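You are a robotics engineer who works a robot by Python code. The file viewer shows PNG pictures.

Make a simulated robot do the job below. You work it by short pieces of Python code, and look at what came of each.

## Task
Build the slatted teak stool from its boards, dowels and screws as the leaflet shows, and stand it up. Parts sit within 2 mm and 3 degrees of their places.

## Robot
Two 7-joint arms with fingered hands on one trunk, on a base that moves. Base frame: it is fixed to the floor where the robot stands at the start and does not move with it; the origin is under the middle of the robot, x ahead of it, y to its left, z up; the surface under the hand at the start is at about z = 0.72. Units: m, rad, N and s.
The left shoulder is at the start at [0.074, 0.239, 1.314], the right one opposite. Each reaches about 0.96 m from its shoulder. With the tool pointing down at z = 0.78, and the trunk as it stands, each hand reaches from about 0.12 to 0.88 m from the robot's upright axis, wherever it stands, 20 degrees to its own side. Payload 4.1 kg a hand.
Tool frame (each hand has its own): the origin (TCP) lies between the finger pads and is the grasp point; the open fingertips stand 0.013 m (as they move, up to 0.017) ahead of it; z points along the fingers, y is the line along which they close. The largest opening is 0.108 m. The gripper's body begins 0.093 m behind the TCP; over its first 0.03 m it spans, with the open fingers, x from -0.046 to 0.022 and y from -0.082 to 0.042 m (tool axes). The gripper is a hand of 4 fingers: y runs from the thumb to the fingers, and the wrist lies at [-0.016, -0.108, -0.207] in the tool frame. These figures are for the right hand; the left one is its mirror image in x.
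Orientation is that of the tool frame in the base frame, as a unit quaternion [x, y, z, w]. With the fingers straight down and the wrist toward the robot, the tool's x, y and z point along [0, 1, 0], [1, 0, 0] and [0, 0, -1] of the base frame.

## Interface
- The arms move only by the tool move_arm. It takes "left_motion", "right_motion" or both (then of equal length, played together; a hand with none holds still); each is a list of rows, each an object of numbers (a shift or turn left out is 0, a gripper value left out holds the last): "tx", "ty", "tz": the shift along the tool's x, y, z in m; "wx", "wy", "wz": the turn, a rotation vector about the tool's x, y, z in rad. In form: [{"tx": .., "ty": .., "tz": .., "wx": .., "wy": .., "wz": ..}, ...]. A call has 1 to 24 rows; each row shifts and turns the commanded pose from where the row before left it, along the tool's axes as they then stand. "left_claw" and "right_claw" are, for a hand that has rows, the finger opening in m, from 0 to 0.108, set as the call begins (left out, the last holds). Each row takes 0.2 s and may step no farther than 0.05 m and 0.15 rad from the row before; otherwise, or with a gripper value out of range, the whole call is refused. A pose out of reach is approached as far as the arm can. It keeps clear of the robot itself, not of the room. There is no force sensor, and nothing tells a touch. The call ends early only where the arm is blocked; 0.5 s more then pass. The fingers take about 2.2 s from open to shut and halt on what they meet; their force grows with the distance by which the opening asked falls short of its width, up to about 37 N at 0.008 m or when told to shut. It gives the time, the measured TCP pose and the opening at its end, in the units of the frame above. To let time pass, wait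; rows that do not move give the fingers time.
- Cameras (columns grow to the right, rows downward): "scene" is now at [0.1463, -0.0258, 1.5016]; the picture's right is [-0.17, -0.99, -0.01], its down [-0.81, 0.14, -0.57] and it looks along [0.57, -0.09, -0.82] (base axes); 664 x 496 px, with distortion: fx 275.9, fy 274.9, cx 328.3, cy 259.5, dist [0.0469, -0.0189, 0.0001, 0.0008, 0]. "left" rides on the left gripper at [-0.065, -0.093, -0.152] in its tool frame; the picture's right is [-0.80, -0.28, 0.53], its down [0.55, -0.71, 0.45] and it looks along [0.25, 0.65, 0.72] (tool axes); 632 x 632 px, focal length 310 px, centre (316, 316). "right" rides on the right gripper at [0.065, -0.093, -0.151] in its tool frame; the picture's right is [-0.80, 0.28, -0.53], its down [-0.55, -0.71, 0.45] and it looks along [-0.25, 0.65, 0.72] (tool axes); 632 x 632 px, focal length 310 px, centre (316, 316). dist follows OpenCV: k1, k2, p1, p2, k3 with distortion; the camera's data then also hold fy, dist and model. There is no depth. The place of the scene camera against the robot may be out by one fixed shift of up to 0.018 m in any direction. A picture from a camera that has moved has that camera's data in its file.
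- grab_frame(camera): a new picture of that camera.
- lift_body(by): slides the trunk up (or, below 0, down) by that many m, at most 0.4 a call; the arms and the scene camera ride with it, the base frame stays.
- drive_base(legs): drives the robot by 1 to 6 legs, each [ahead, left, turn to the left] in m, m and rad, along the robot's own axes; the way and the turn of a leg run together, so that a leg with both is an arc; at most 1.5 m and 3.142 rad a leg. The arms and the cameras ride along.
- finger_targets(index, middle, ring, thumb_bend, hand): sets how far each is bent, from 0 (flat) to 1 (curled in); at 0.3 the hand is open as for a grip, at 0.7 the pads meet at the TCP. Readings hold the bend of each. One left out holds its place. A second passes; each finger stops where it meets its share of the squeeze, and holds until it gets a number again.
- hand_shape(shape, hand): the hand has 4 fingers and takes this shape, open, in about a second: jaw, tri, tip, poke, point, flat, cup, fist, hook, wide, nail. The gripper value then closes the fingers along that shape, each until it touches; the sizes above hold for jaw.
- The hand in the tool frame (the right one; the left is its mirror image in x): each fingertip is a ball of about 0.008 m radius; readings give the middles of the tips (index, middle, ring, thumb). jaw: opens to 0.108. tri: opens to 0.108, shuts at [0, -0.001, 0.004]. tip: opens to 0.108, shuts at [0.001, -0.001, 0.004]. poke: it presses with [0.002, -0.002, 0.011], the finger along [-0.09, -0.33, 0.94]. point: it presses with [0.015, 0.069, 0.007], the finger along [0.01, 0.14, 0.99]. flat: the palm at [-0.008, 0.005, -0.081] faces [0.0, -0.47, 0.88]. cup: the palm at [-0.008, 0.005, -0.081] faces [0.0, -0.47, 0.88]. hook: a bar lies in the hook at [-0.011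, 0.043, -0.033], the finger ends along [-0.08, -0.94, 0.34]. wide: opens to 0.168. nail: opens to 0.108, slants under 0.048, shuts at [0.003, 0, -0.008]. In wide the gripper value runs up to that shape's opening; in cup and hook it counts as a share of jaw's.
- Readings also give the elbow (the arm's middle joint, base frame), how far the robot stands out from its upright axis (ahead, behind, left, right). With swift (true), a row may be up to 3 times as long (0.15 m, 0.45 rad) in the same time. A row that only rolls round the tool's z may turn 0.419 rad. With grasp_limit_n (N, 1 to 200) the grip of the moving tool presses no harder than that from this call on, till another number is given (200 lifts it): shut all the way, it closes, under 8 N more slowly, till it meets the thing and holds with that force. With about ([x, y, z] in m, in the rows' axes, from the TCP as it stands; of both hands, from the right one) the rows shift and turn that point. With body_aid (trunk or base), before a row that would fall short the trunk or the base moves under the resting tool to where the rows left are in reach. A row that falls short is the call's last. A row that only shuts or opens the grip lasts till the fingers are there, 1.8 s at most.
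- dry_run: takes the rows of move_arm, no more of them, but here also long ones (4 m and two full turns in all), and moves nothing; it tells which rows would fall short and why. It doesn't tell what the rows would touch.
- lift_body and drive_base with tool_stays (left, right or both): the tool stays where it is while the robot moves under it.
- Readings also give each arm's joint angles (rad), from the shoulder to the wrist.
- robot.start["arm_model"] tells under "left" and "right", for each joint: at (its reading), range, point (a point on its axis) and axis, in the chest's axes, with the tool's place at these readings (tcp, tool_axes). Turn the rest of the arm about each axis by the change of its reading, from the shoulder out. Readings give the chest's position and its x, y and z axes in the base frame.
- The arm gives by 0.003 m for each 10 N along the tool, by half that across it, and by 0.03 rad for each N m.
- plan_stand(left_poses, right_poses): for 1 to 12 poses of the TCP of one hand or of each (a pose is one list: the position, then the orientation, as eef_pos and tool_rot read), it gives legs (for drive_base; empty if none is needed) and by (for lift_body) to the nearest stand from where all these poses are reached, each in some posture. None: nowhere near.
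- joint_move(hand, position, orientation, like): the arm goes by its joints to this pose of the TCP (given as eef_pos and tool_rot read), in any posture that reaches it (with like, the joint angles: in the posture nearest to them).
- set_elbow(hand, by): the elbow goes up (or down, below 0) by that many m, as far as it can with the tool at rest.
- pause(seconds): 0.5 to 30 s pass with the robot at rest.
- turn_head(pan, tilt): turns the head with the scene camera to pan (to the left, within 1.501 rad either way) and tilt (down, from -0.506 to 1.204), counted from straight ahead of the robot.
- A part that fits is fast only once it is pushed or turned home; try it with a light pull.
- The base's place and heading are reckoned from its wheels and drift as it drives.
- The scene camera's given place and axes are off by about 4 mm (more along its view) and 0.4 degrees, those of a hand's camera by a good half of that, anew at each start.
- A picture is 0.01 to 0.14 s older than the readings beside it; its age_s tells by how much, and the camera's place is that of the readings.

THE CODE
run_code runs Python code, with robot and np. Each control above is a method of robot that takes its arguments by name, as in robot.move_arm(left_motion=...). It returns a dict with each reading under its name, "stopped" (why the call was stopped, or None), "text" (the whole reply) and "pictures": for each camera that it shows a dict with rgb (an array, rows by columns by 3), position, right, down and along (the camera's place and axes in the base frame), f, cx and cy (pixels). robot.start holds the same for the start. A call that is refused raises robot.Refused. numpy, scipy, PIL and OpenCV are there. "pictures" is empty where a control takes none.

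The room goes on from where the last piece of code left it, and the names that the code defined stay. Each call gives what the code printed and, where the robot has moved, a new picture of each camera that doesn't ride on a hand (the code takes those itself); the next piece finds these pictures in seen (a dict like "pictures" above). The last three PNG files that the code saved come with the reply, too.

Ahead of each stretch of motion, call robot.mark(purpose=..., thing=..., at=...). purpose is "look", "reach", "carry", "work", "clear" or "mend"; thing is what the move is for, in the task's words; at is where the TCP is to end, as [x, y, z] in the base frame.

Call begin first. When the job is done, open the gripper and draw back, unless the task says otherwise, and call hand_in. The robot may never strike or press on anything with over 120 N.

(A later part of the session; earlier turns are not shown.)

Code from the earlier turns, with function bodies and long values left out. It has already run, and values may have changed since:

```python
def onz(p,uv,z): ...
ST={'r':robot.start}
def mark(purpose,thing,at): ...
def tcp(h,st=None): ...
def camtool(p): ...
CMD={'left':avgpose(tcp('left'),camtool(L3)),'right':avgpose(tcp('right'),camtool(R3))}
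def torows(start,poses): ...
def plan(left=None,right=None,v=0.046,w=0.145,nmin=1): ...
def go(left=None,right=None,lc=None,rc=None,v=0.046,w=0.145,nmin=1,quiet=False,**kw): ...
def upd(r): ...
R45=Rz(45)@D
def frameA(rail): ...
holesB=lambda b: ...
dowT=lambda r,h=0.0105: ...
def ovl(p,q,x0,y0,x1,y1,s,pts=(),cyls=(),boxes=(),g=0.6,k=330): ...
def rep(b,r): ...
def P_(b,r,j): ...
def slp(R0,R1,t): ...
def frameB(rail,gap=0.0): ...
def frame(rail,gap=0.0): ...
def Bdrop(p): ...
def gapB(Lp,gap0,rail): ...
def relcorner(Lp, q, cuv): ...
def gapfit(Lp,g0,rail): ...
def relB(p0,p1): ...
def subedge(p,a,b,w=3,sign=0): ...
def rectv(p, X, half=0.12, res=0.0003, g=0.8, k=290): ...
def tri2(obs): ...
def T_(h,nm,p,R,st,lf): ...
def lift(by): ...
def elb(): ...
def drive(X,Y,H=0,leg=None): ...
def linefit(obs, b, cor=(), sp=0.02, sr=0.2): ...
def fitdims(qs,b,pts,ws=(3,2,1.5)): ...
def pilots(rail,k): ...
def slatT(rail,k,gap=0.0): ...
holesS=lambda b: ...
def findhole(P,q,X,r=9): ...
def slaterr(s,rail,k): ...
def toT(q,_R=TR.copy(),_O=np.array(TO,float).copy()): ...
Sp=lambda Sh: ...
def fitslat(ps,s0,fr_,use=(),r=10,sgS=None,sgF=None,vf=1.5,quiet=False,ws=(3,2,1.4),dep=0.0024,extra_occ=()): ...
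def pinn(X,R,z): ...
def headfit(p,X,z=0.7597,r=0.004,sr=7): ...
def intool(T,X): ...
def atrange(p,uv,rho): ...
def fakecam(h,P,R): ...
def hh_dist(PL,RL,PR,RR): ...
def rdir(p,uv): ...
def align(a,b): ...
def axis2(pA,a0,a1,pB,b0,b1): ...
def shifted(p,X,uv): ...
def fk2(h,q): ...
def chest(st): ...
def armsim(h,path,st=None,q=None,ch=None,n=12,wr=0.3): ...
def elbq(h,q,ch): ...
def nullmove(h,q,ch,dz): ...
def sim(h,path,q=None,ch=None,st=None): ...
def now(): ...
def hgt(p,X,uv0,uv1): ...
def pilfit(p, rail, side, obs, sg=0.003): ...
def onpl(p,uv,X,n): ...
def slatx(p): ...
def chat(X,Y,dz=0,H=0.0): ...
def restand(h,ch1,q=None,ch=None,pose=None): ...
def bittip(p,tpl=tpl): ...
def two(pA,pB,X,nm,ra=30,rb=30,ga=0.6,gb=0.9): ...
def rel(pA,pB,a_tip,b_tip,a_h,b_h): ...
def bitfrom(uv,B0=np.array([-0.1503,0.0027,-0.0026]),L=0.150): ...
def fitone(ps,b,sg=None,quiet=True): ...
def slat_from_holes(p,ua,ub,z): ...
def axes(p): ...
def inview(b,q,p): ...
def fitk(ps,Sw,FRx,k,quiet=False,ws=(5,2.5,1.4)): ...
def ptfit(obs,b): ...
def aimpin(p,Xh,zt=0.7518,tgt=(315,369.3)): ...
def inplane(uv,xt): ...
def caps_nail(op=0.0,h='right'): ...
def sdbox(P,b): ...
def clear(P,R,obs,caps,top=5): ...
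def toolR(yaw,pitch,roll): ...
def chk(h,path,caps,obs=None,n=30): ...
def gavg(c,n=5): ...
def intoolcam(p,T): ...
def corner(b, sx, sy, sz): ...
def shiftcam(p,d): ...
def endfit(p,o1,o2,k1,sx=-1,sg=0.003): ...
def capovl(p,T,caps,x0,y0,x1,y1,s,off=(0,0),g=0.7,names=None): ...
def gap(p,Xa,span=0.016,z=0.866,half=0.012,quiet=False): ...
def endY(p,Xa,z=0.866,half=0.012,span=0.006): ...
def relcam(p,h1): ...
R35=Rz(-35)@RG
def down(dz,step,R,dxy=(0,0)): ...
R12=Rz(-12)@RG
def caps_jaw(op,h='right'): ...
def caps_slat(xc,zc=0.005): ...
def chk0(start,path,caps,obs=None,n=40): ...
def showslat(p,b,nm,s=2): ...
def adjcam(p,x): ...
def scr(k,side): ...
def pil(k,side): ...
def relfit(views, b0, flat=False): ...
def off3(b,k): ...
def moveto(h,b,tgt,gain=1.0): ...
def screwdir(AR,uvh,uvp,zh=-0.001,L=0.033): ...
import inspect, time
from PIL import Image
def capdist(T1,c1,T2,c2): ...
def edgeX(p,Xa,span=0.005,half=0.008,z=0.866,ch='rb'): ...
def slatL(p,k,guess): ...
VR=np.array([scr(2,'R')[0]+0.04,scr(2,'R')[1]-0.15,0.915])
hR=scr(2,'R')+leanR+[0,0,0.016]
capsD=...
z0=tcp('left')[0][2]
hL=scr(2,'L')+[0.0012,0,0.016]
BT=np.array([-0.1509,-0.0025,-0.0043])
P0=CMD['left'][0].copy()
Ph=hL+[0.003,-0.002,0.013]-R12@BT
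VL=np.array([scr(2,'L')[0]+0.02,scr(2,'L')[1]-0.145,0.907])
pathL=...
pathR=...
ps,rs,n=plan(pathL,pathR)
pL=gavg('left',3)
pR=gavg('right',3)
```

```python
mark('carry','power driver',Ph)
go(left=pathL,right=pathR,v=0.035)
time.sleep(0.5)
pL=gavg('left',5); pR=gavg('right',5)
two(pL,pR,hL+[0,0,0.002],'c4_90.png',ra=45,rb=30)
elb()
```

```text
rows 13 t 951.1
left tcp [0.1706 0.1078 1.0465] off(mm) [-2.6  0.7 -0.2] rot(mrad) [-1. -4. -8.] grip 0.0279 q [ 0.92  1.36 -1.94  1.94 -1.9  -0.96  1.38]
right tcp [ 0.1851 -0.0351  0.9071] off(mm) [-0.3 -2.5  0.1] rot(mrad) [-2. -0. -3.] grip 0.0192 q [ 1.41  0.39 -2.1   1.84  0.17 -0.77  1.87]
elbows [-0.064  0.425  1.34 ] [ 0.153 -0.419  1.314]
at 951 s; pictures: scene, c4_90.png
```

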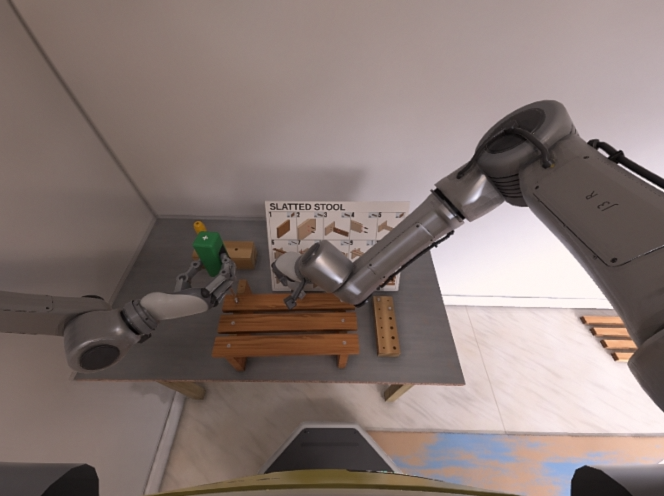

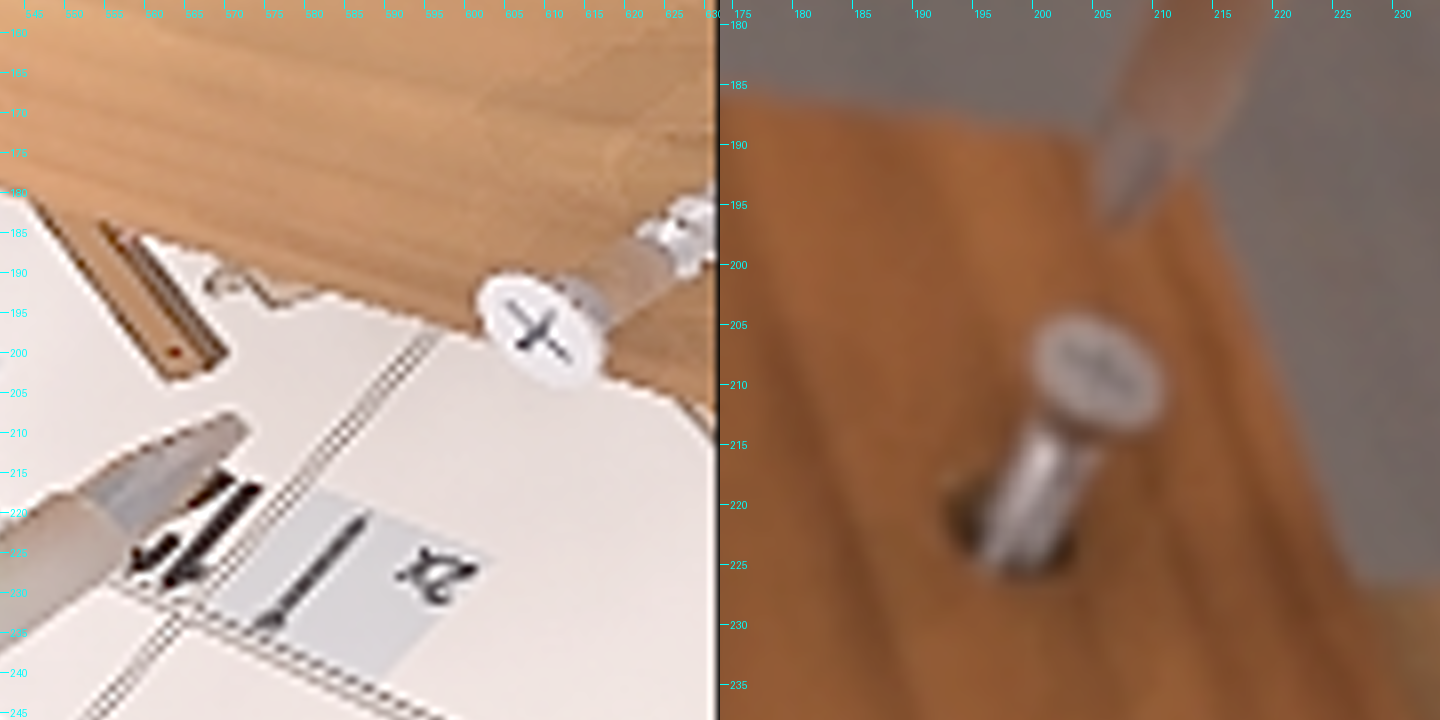

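```python
dv,tp,hd=rel(pL,pR,np.array([572.3,208.5]),np.array([207.,197.]),np.array([609.5,197.3]),np.array([205.5,209.]))
T=camtool(pL); print(intool(T,tp))
ho=onz(pR,np.array([198.3,221.5]),hd[2]-0.016); print('lean',np.round((hd-ho)*1000,1))
P1=CMD['left'][0]+dv+[0,0,0.003]
mark('work','left screw of slat 3',P1+[0,0,-0.025])
go(left=[(P1+[0,0,0.003],R12),(P1,R12)],v=0.006)
time.sleep(0.5)
pL=gavg('left',5); pR=gavg('right',5)
two(pL,pR,hL+[0,0,0.0],'c4_91.png',ra=30,rb=24)
```

```text
tip [0.163  0.1088 0.8981] head [0.1668 0.1114 0.8839] head-tip mm [  3.8   2.5 -14.2] res [-1.   2.8 -1.5  1. ] [-0.9  2.4 -1.1  0.7]
[-0.1491  0.0009 -0.0088]
lean [-0.2 -2.4 16. ]
rows 3 t 952.2
left tcp [0.1731 0.1108 1.0346] off(mm) [-3.8  1.1 -0.9] rot(mrad) [  2.  -1. -10.] grip 0.0275 q [ 0.9   1.34 -1.94  1.9  -1.9  -0.97  1.39]
at 952 s; pictures: scene, c4_91.png
```

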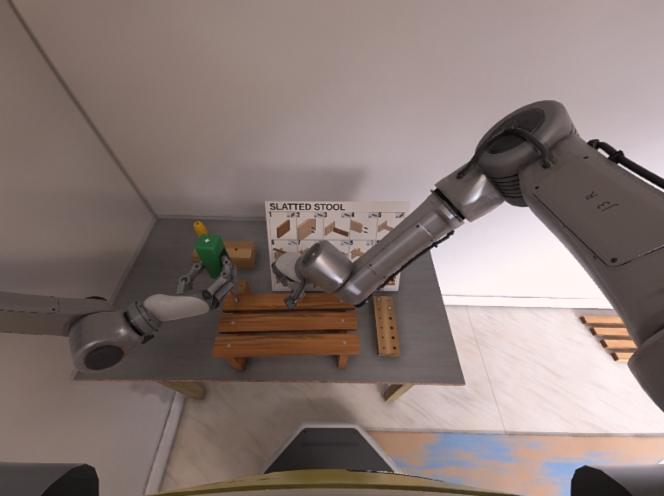

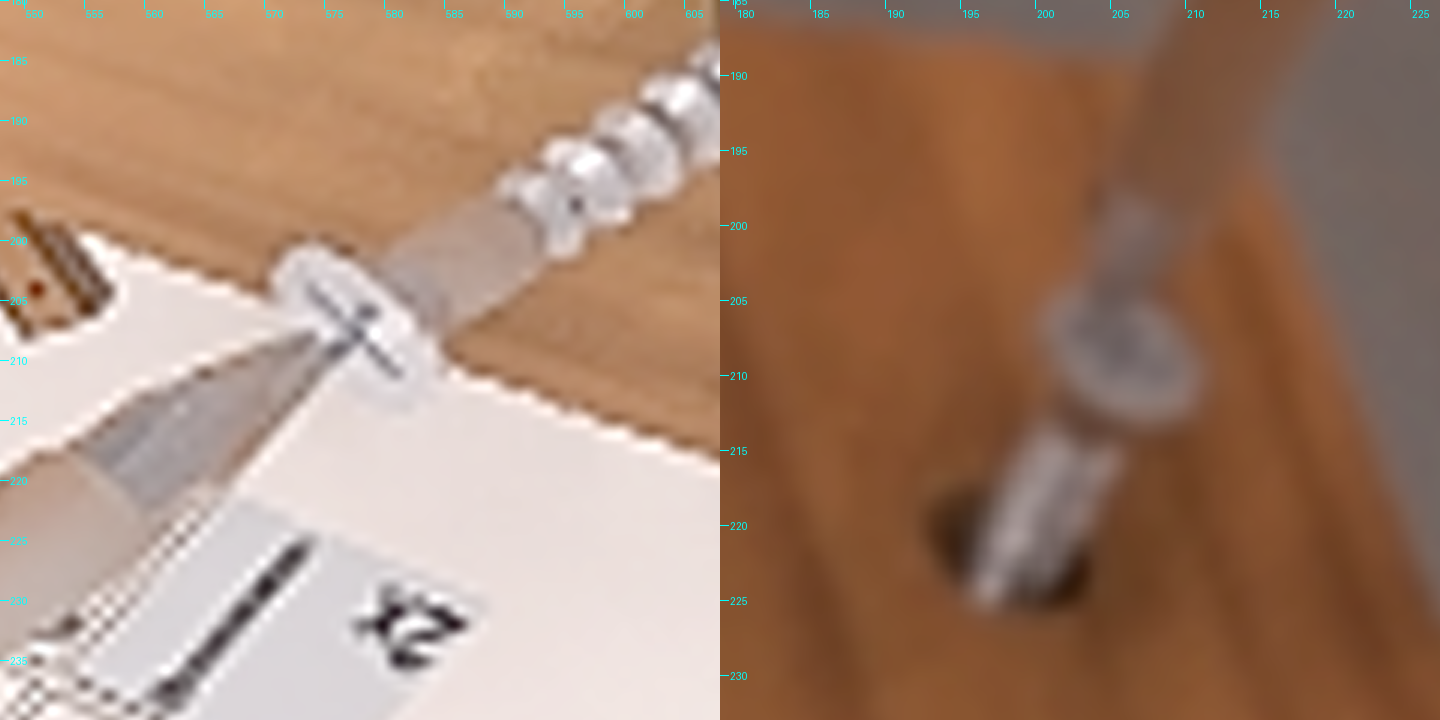

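```python
dv,tp,hd=rel(pL,pR,np.array([575.2,208.3]),np.array([205.,208.3]),np.array([577.7,207.3]),np.array([205.6,208.8]))
dxy=np.clip(dv[:2],-0.002,0.002)*0.8; print(dxy)
r=down(0.0065,0.0015,R12,dxy)
time.sleep(0.4)
pL=gavg('left',3); pR=gavg('right',3)
two(pL,pR,hL+[0,0,-0.004],'c4_92.png',ra=30,rb=24)
```

```text
tip [0.1665 0.1118 0.8837] head [0.167  0.112  0.8829] head-tip mm [ 0.5  0.1 -0.9] res [-0.8  2.5 -1.2  0.8] [-1.1  3.2 -1.5  1.1]
[0.0004 0.0001]
stopped None lag [-2.7  1.4  1.7]
at 954 s; pictures: scene, c4_92.png
```

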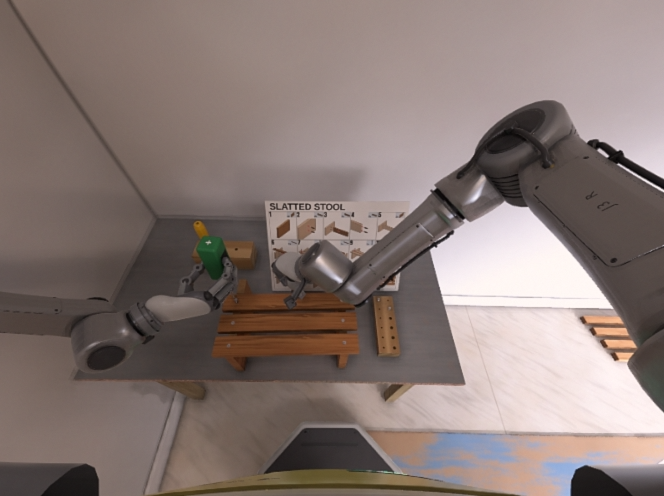

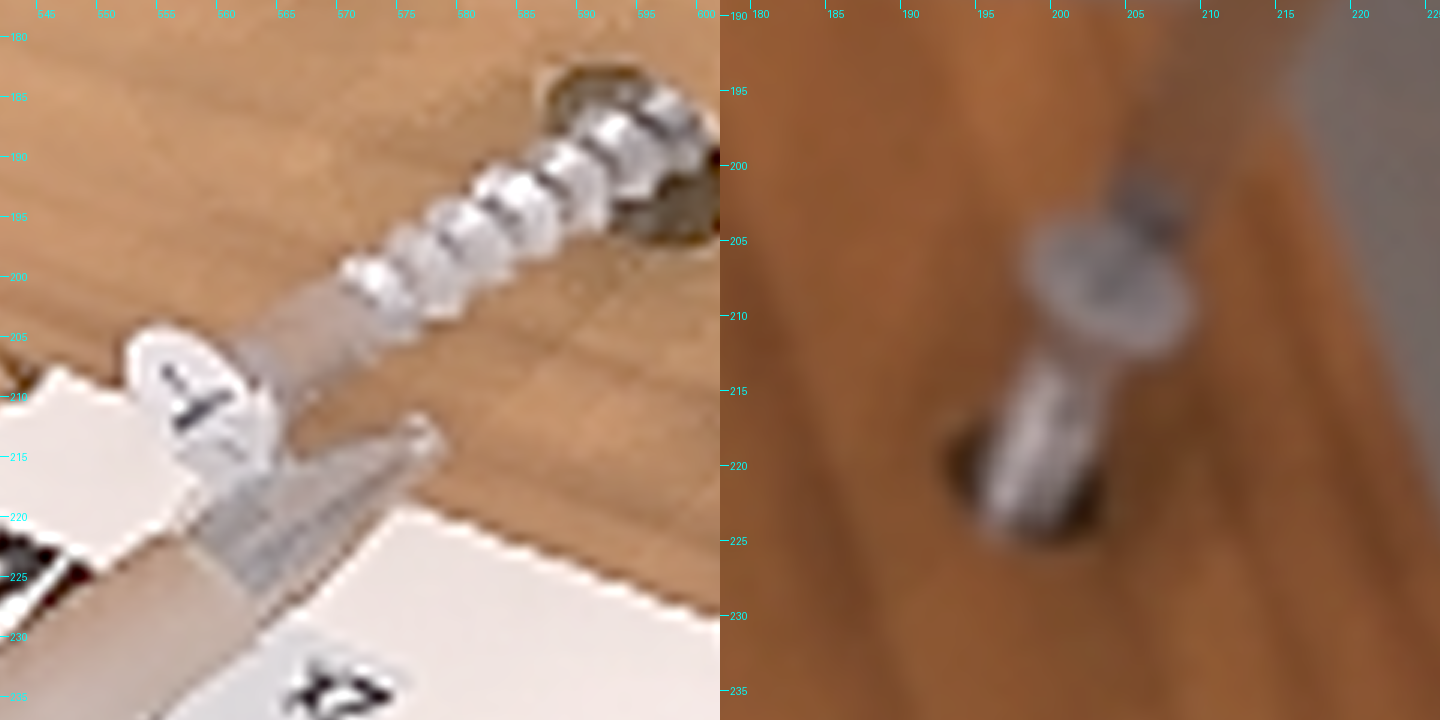

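```python
P0=CMD['left'][0].copy()
mark('mend','left screw of slat 3',P0+[-0.003,-0.003,0.011])
go(left=[(P0+[0.0005,0.0005,0.008],R12),(P0+[-0.002,-0.003,0.0125],R12)],v=0.007)
time.sleep(0.5)
pL=gavg('left',5); pR=gavg('right',5)
two(pL,pR,hL+[0,0,0.002],'c4_93.png',ra=30,rb=24)
print(ST['r']['left_grip_width'],ST['r']['left_fingertips'])
Image.fromarray(np.asarray(pL['rgb']).astype(np.uint8)).save('c4_94.png')
```

```text
rows 3 t 955.2
left tcp [0.1718 0.1072 1.0405] off(mm) [-3.5  0.4 -1. ] rot(mrad) [ 4. -3. -9.] grip 0.0274 q [ 0.92  1.34 -1.95  1.92 -1.89 -0.96  1.37]
0.0274 [[-0.0094, 0.0225, 0.0045], [0.0091, 0.0224, 0.0045], [0.0279, 0.024, 0.0015], [0.001, -0.0293, 0.0024]]
at 955 s; pictures: scene, c4_93.png, c4_94.png
```

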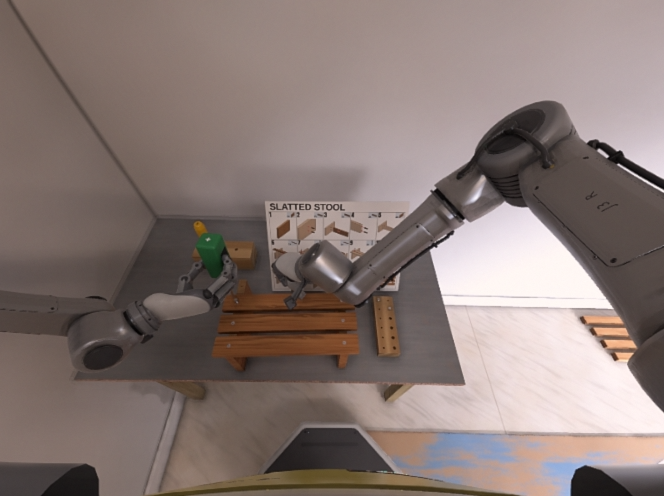

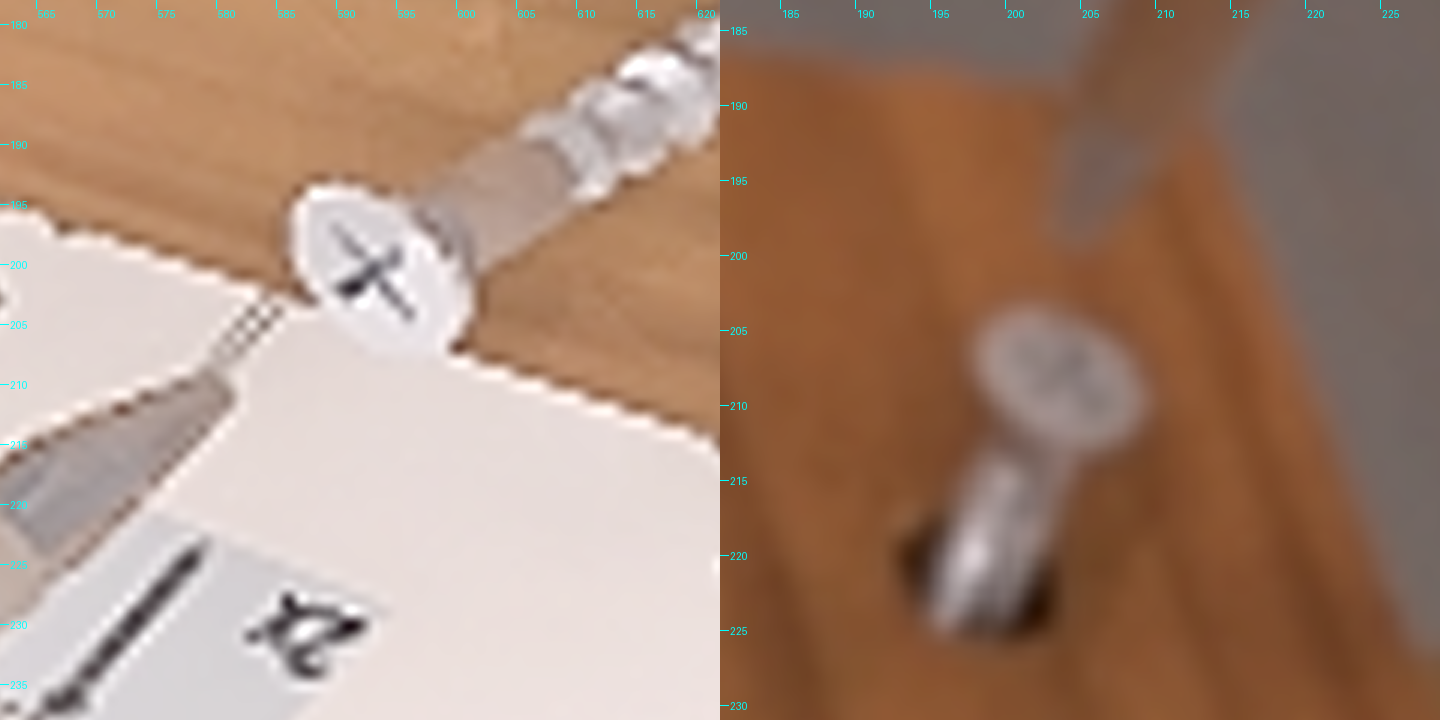

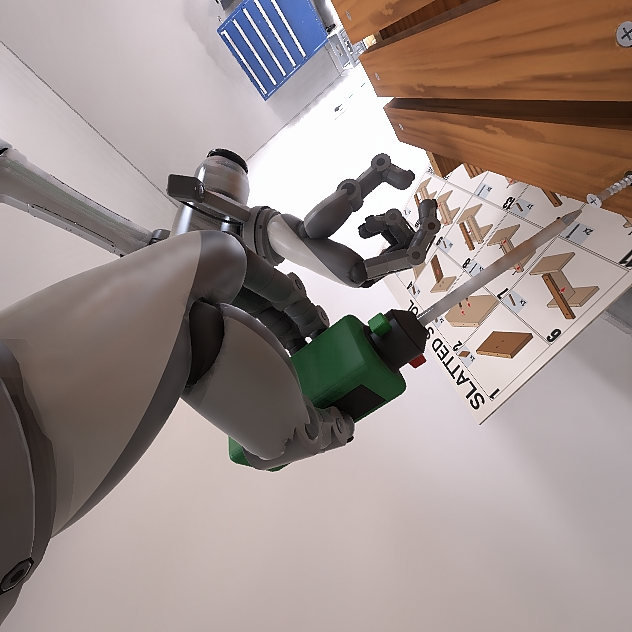

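```python
dv,tp,hd=rel(pL,pR,np.array([581.,209.7]),np.array([204.7,199.5]),np.array([593.7,200.5]),np.array([203.5,208.2]))
T=camtool(pL); print(intool(T,tp))
P1=CMD['left'][0]+dv+[0,0,0.0025]
mark('work','left screw of slat 3',P1+[0,0,-0.025])
go(left=[(P1+[0,0,0.0015],R12),(P1,R12)],v=0.004)
time.sleep(0.6)
pL=gavg('left',5); pR=gavg('right',5)
two(pL,pR,hL+[0,0,0.0],'c4_95.png',ra=24,rb=18)
```

```text
tip [0.1642 0.1131 0.8904] head [0.165  0.1116 0.8835] head-tip mm [ 0.8 -1.6 -7. ] res [-0.8  2.3 -1.1  0.8] [-0.6  1.8 -0.9  0.6]
[-0.1501 -0.0027 -0.01  ]
rows 2 t 956.1
left tcp [0.1712 0.1058 1.0343] off(mm) [-4.9  0.6 -2.8] rot(mrad) [ 2. -2. -9.] grip 0.0274 q [ 0.91  1.33 -1.95  1.92 -1.89 -0.97  1.37]
at 956 s; pictures: scene, c4_95.png
```

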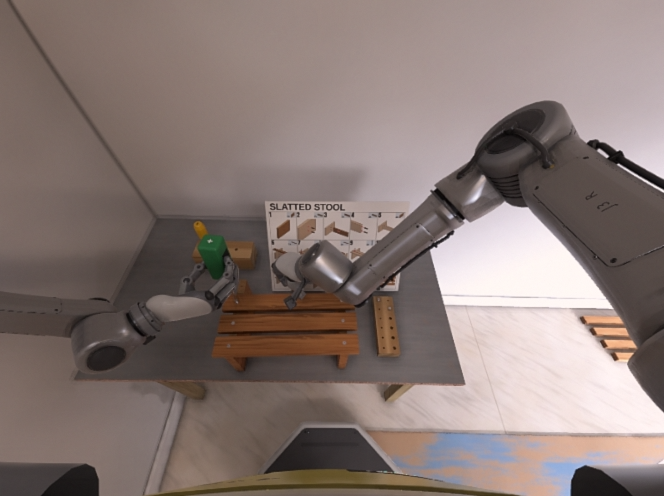

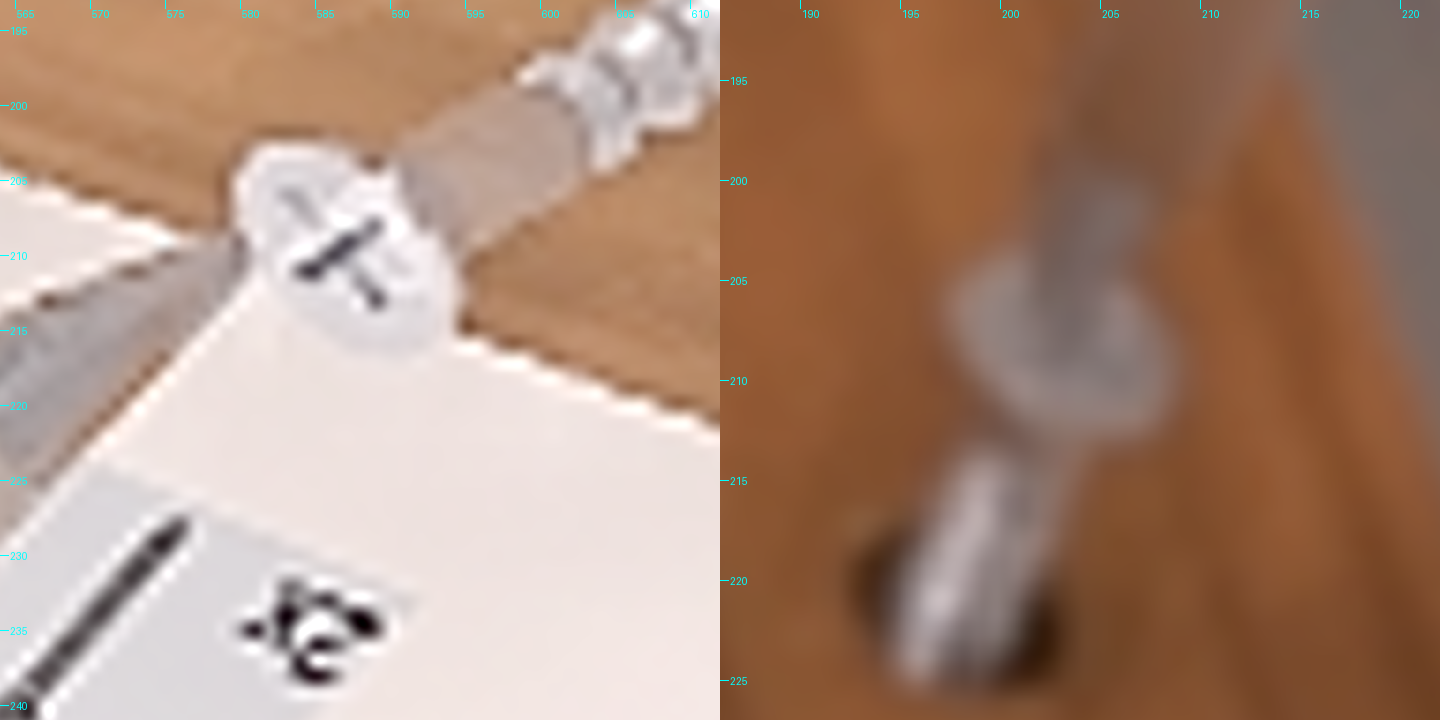

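```python
dv,tp,hd=rel(pL,pR,np.array([581.,209.7]),np.array([202.7,208.6]),np.array([586.8,209.3]),np.array([203.,208.]))
P0=CMD['left'][0].copy(); d=np.array([dv[0],dv[1],0])
pts=[(P0+d,R12),(P0+d,R12),(P0+d+[0,0,-0.001],R12),(P0+d+[0,0,-0.002],R12),(P0+d+[0,0,-0.003],R12)]
r=upd(robot.move_arm(left_motion=torows(CMD['left'],pts))); CMD['left']=pts[-1]
print(np.round((tcp('left')[0]-CMD['left'][0])*1000,1))
time.sleep(0.5)
pL=gavg('left',5); pR=gavg('right',5)
two(pL,pR,hL+[0,0,0.0],'c4_96.png',ra=24,rb=18)
```

```text
tip [0.1637 0.1102 0.8841] head [0.1643 0.1116 0.8829] head-tip mm [ 0.6  1.4 -1.2] res [-0.9  2.8 -1.4  0.9] [-1.2  3.7 -1.7  1.2]
[-1.6  1.4 -1.9]
at 958 s; pictures: scene, c4_96.png
```

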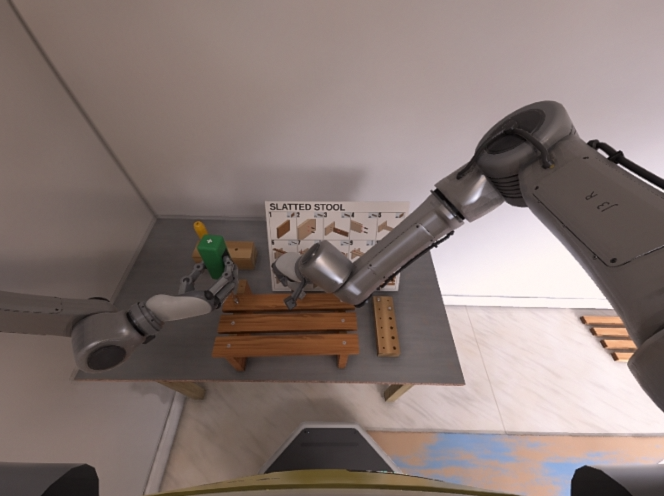

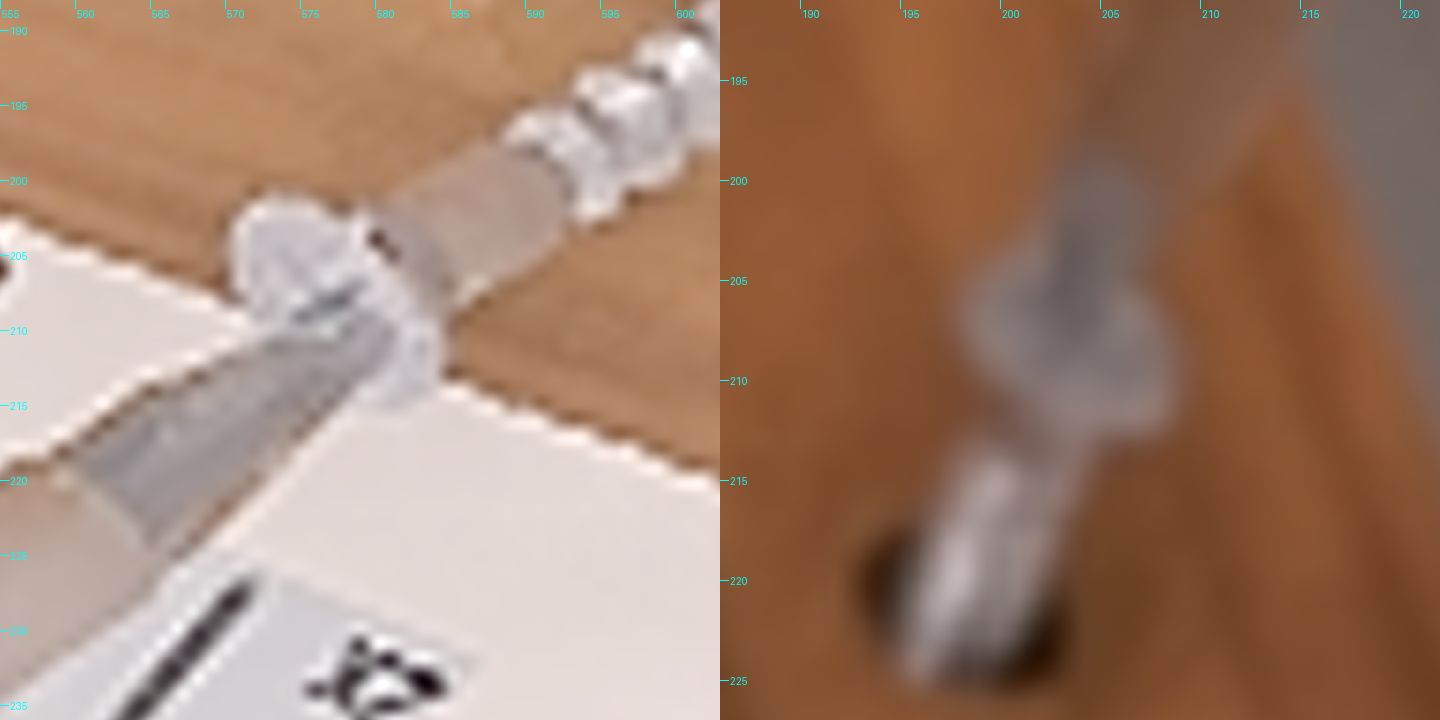

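```python
dv,tp,hd=rel(pL,pR,np.array([581.,210.]),np.array([203.2,208.2]),np.array([577.3,208.2]),np.array([203.4,208.3]))
P0=CMD['left'][0].copy(); d=np.array([dv[0],dv[1],0])
pts=[(P0+d*0.5+[0,0,0.0003],R12),(P0+d,R12)]
r=upd(robot.move_arm(left_motion=torows(CMD['left'],pts))); CMD['left']=pts[-1]
print(np.round((tcp('left')[0]-CMD['left'][0])*1000,1))
time.sleep(0.5)
pL=gavg('left',5); pR=gavg('right',5)
two(pL,pR,hL+[0,0,0.0],'c4_97.png',ra=24,rb=18)
```

```text
tip [0.166  0.113  0.8823] head [0.1653 0.1119 0.883 ] head-tip mm [-0.7 -1.1  0.8] res [-0.2  0.7 -0.3  0.2] [-0.5  1.6 -0.8  0.5]
[-4.   0.7 -1.3]
at 959 s; pictures: scene, c4_97.png
```

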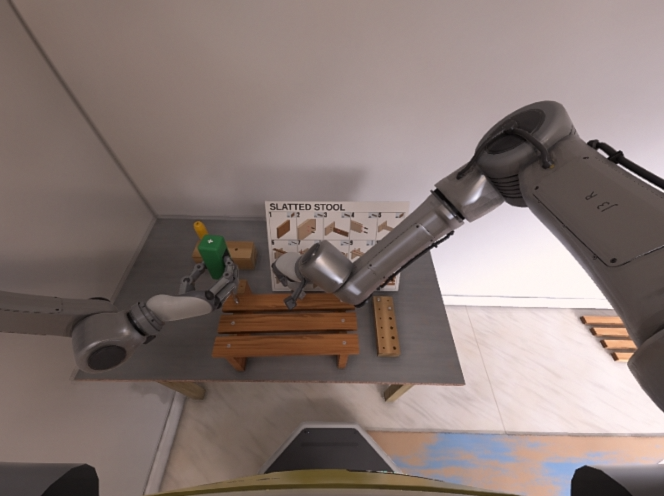

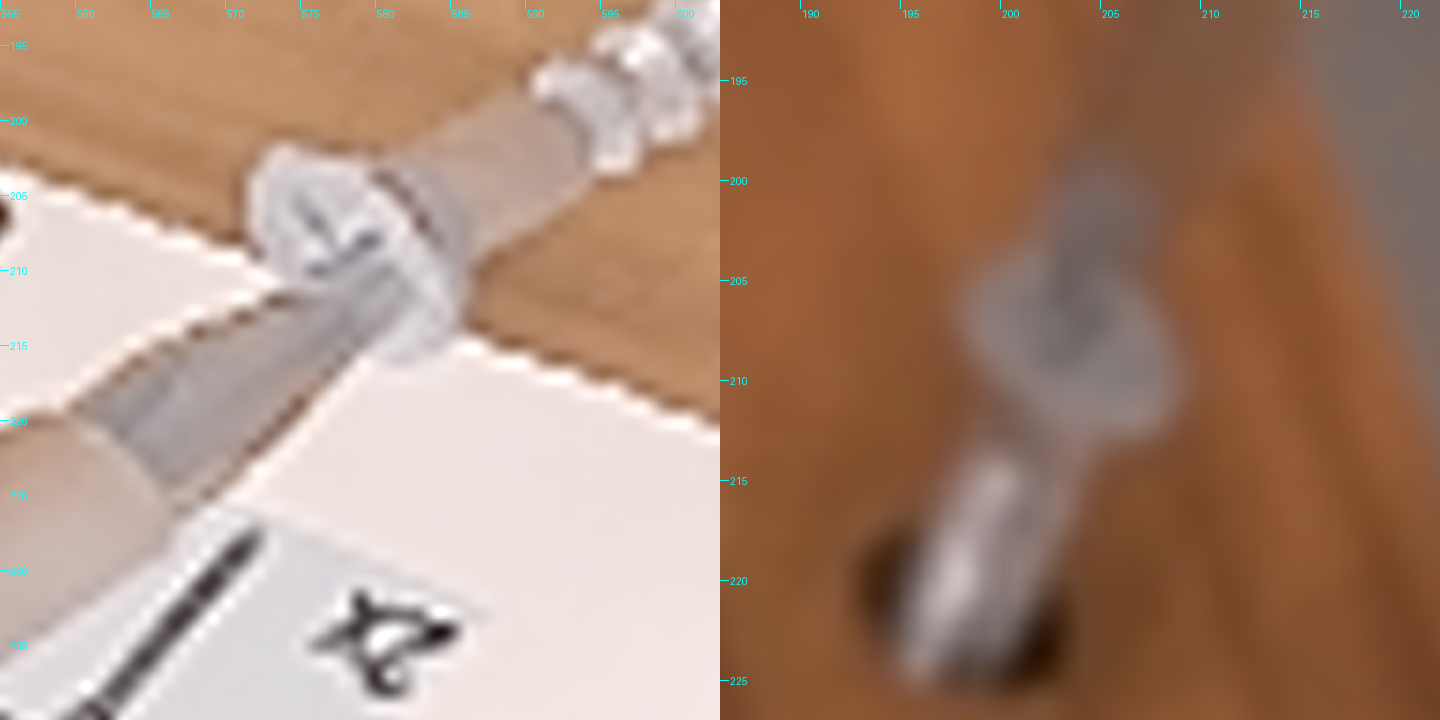

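```python
P0=CMD['left'][0].copy(); d=np.array([-0.0006,-0.0014,0])
pts=[(P0+d*0.5,R12),(P0+d,R12)]
r=upd(robot.move_arm(left_motion=torows(CMD['left'],pts))); CMD['left']=pts[-1]
print(np.round((tcp('left')[0]-CMD['left'][0])*1000,1))
time.sleep(0.5)
pL=gavg('left',5); pR=gavg('right',5)
two(pL,pR,hL+[0,0,0.0],'c4_98.png',ra=24,rb=18)
```

```text
[-1.9  1.3 -1.8]
at 959 s; pictures: scene, c4_98.png
```

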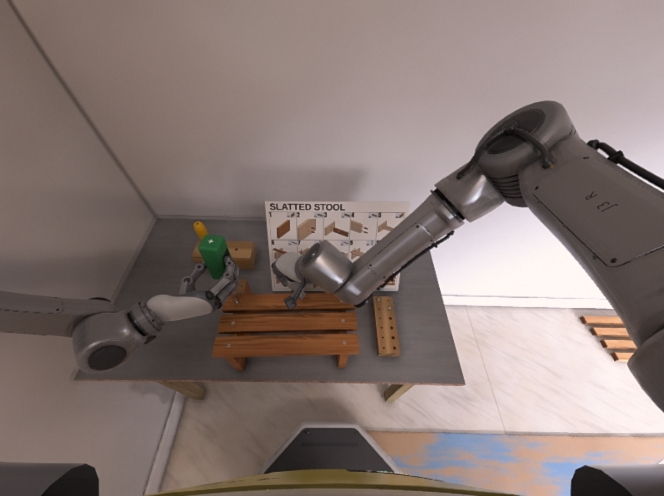

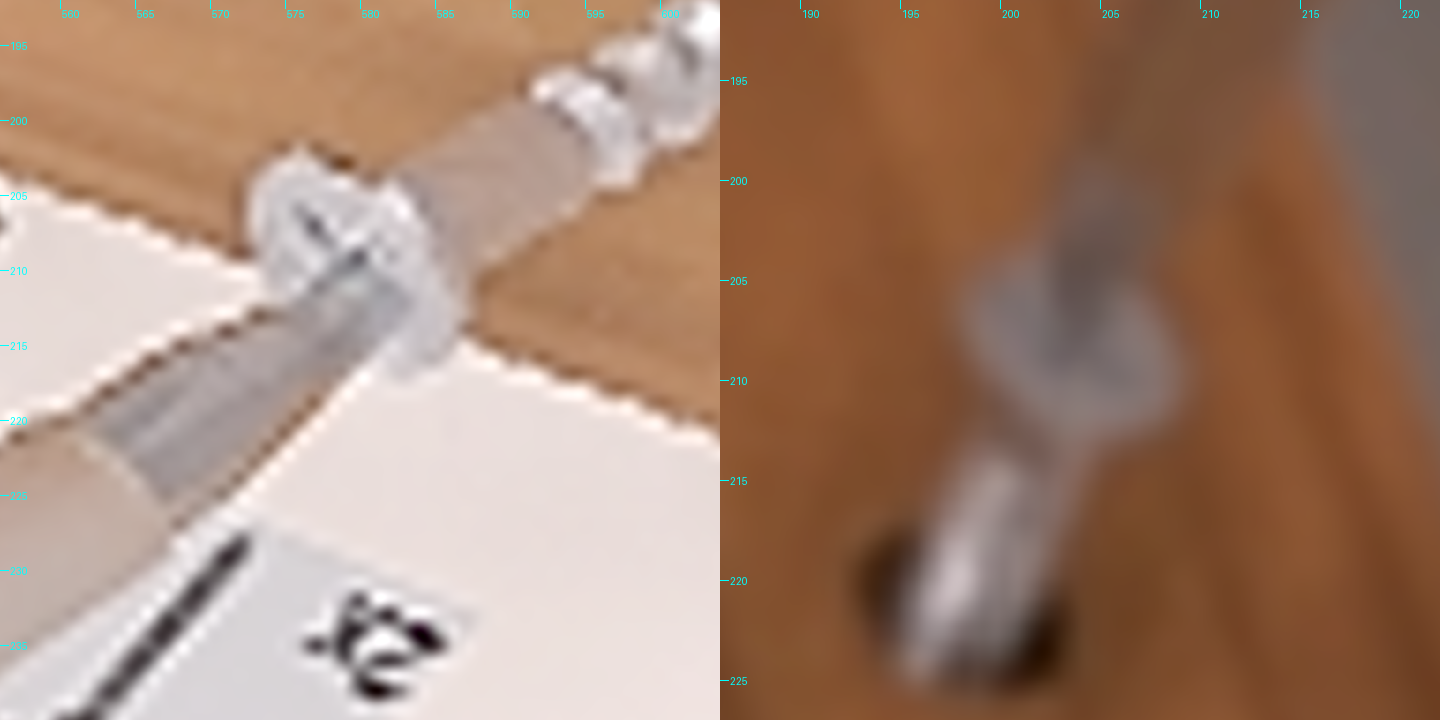

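```python
P0=CMD['left'][0].copy()
pts=[(P0+[0,0,0.001],R12),(P0+[0,0,0.0018],R12)]
r=upd(robot.move_arm(left_motion=torows(CMD['left'],pts))); CMD['left']=pts[-1]
print(np.round((tcp('left')[0]-CMD['left'][0])*1000,1))
time.sleep(0.5)
pL=gavg('left',5); pR=gavg('right',5)
two(pL,pR,hL+[0,0,0.0],'c4_99.png',ra=24,rb=18)
```

```text
[-2.6  1.1 -1.3]
at 960 s; pictures: scene, c4_99.png
```

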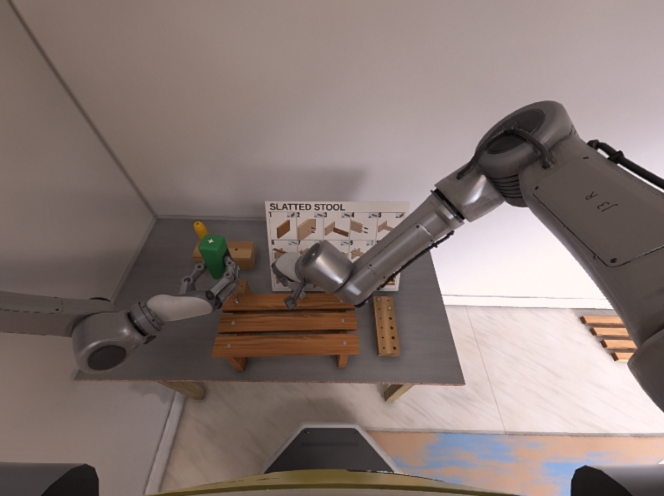

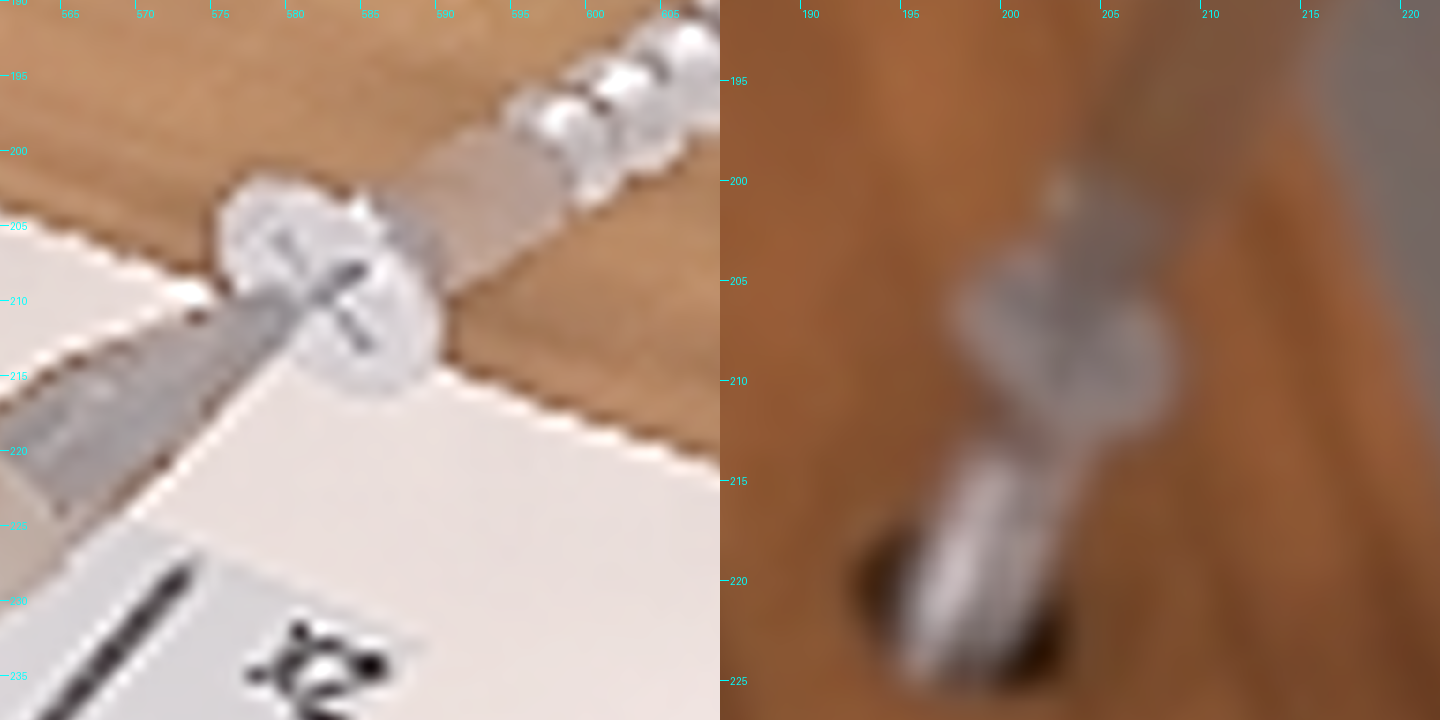

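```python
dv,tp,hd=rel(pL,pR,np.array([581.,209.7]),np.array([203.3,209.]),np.array([582.8,209.]),np.array([203.2,208.]))
r=down(0.005,0.001,R12)
time.sleep(0.5)
pL=gavg('left',4); pR=gavg('right',4)
two(pL,pR,hL+[0,0,0.0],'c5_01.png',ra=24,rb=18)
```

```text
tip [0.1649 0.1109 0.8835] head [0.1648 0.1116 0.8834] head-tip mm [-0.2  0.7 -0.1] res [-0.4  1.3 -0.6  0.4] [-0.7  2.2 -1.   0.7]
stopped None lag [-3.7 -0.3  0.6]
at 962 s; pictures: scene, c5_01.png
```

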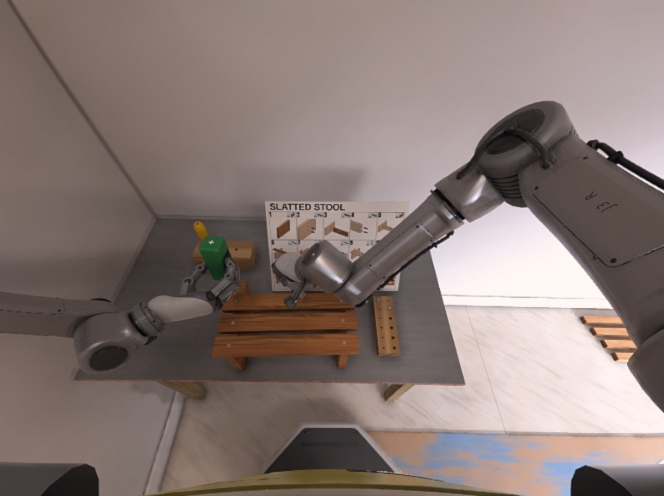

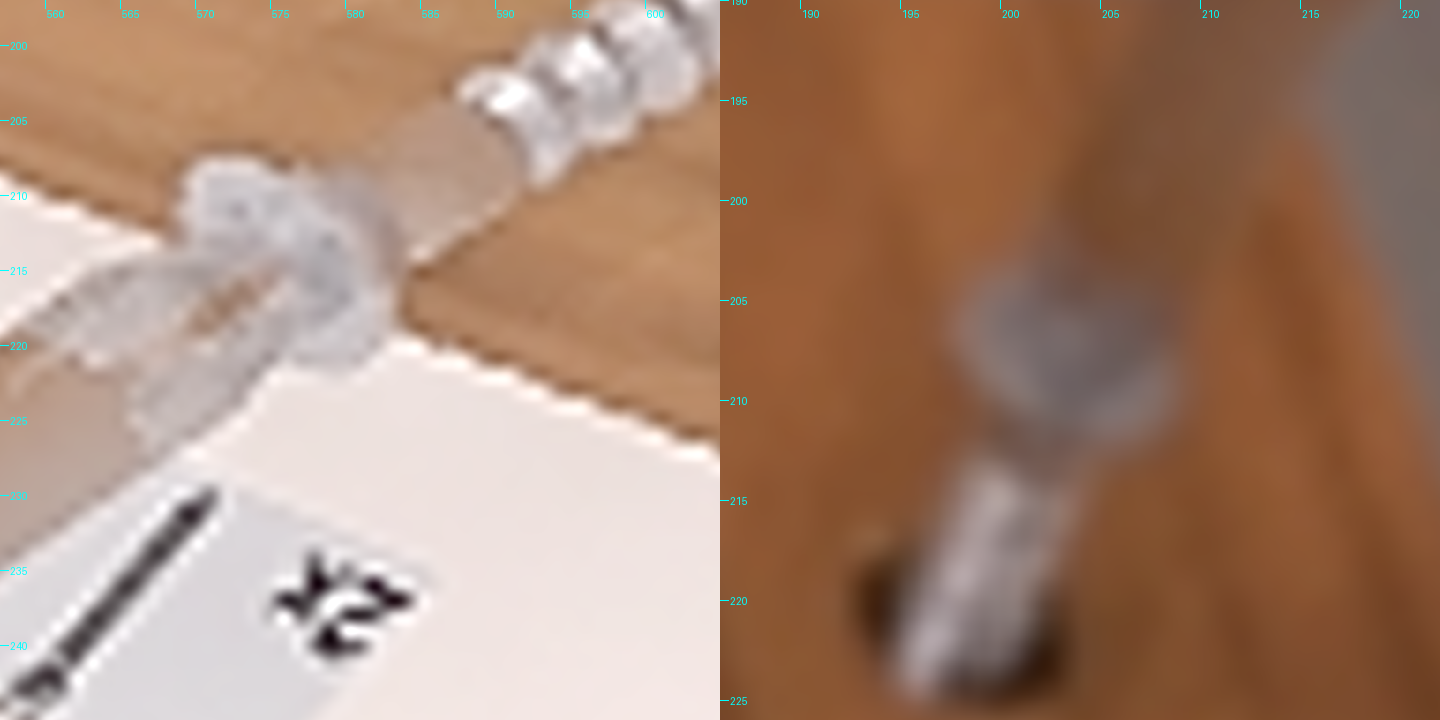

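```python
r=down(0.013,0.001,R12,(0.0014,0.0018))
time.sleep(0.4)
pL=gavg('left',3); pR=gavg('right',3)
two(pL,pR,hL+[0,0,-0.012],'c5_02.png',ra=30,rb=24)
```

```text
stopped None lag [-1.7  0.4  4.5]
at 969 s; pictures: scene, c5_02.png
```

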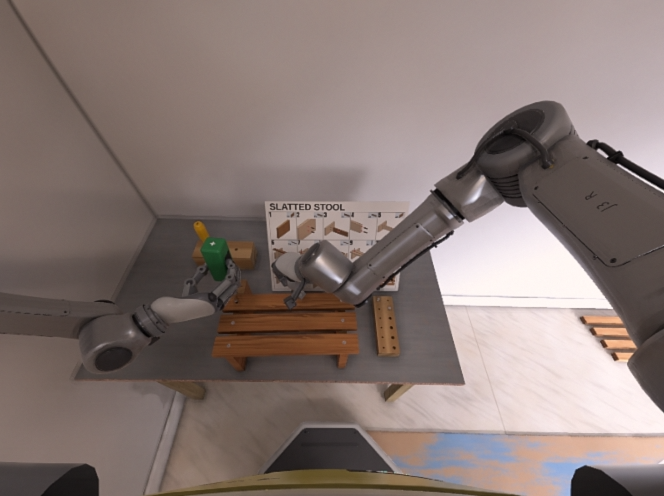

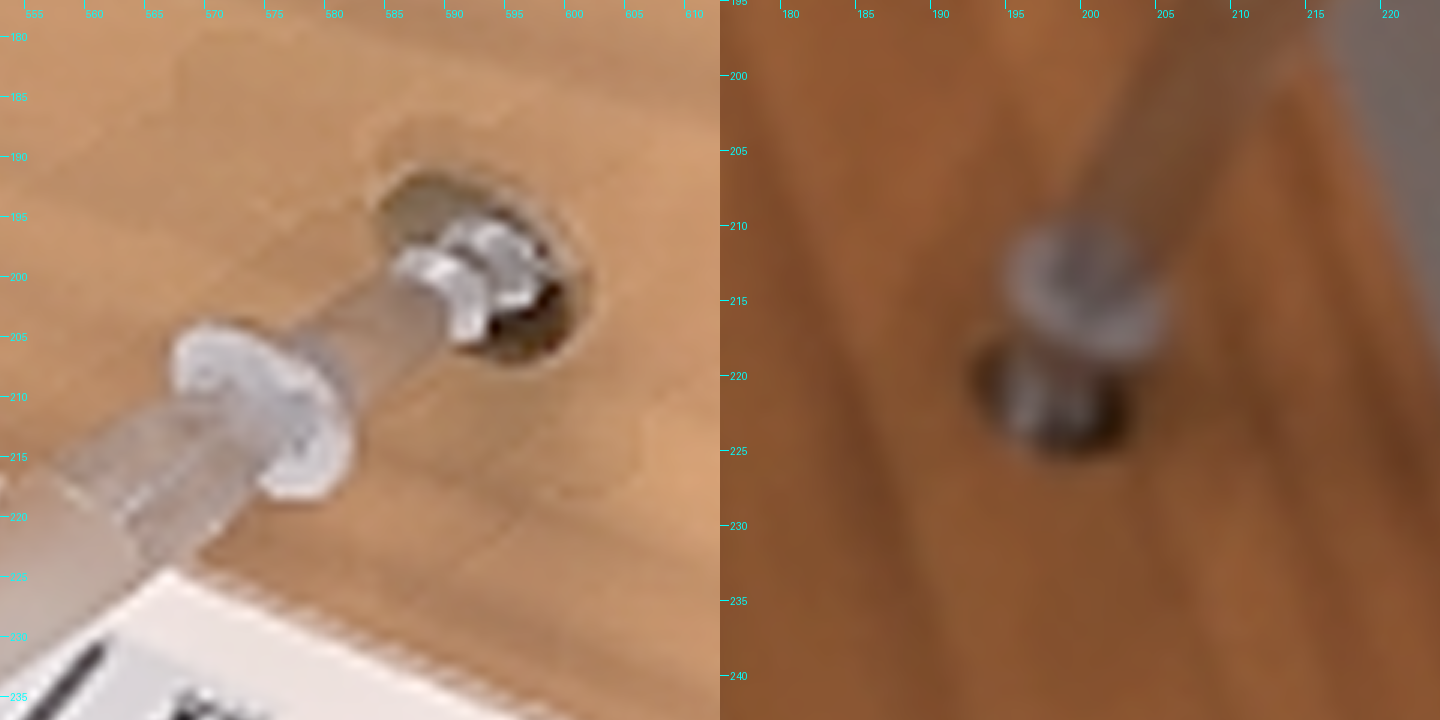

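```python
r=down(0.0105,0.0007,R12)
time.sleep(0.4)
pL=gavg('left',3); pR=gavg('right',3)
two(pL,pR,hL+[0,0,-0.016],'c5_03.png',ra=30,rb=24)
r=down(0.002,0.0007,R12)
time.sleep(0.4)
pL=gavg('left',3); pR=gavg('right',3)
two(pL,pR,hL+[0,0,-0.016],'c5_04.png',ra=30,rb=24)
```

```text
stopped None lag [-0.1 -0.5  6.9]
stopped None lag [-0.2 -0.4  5.9]
at 976 s; pictures: scene, c5_03.png, c5_04.png
```

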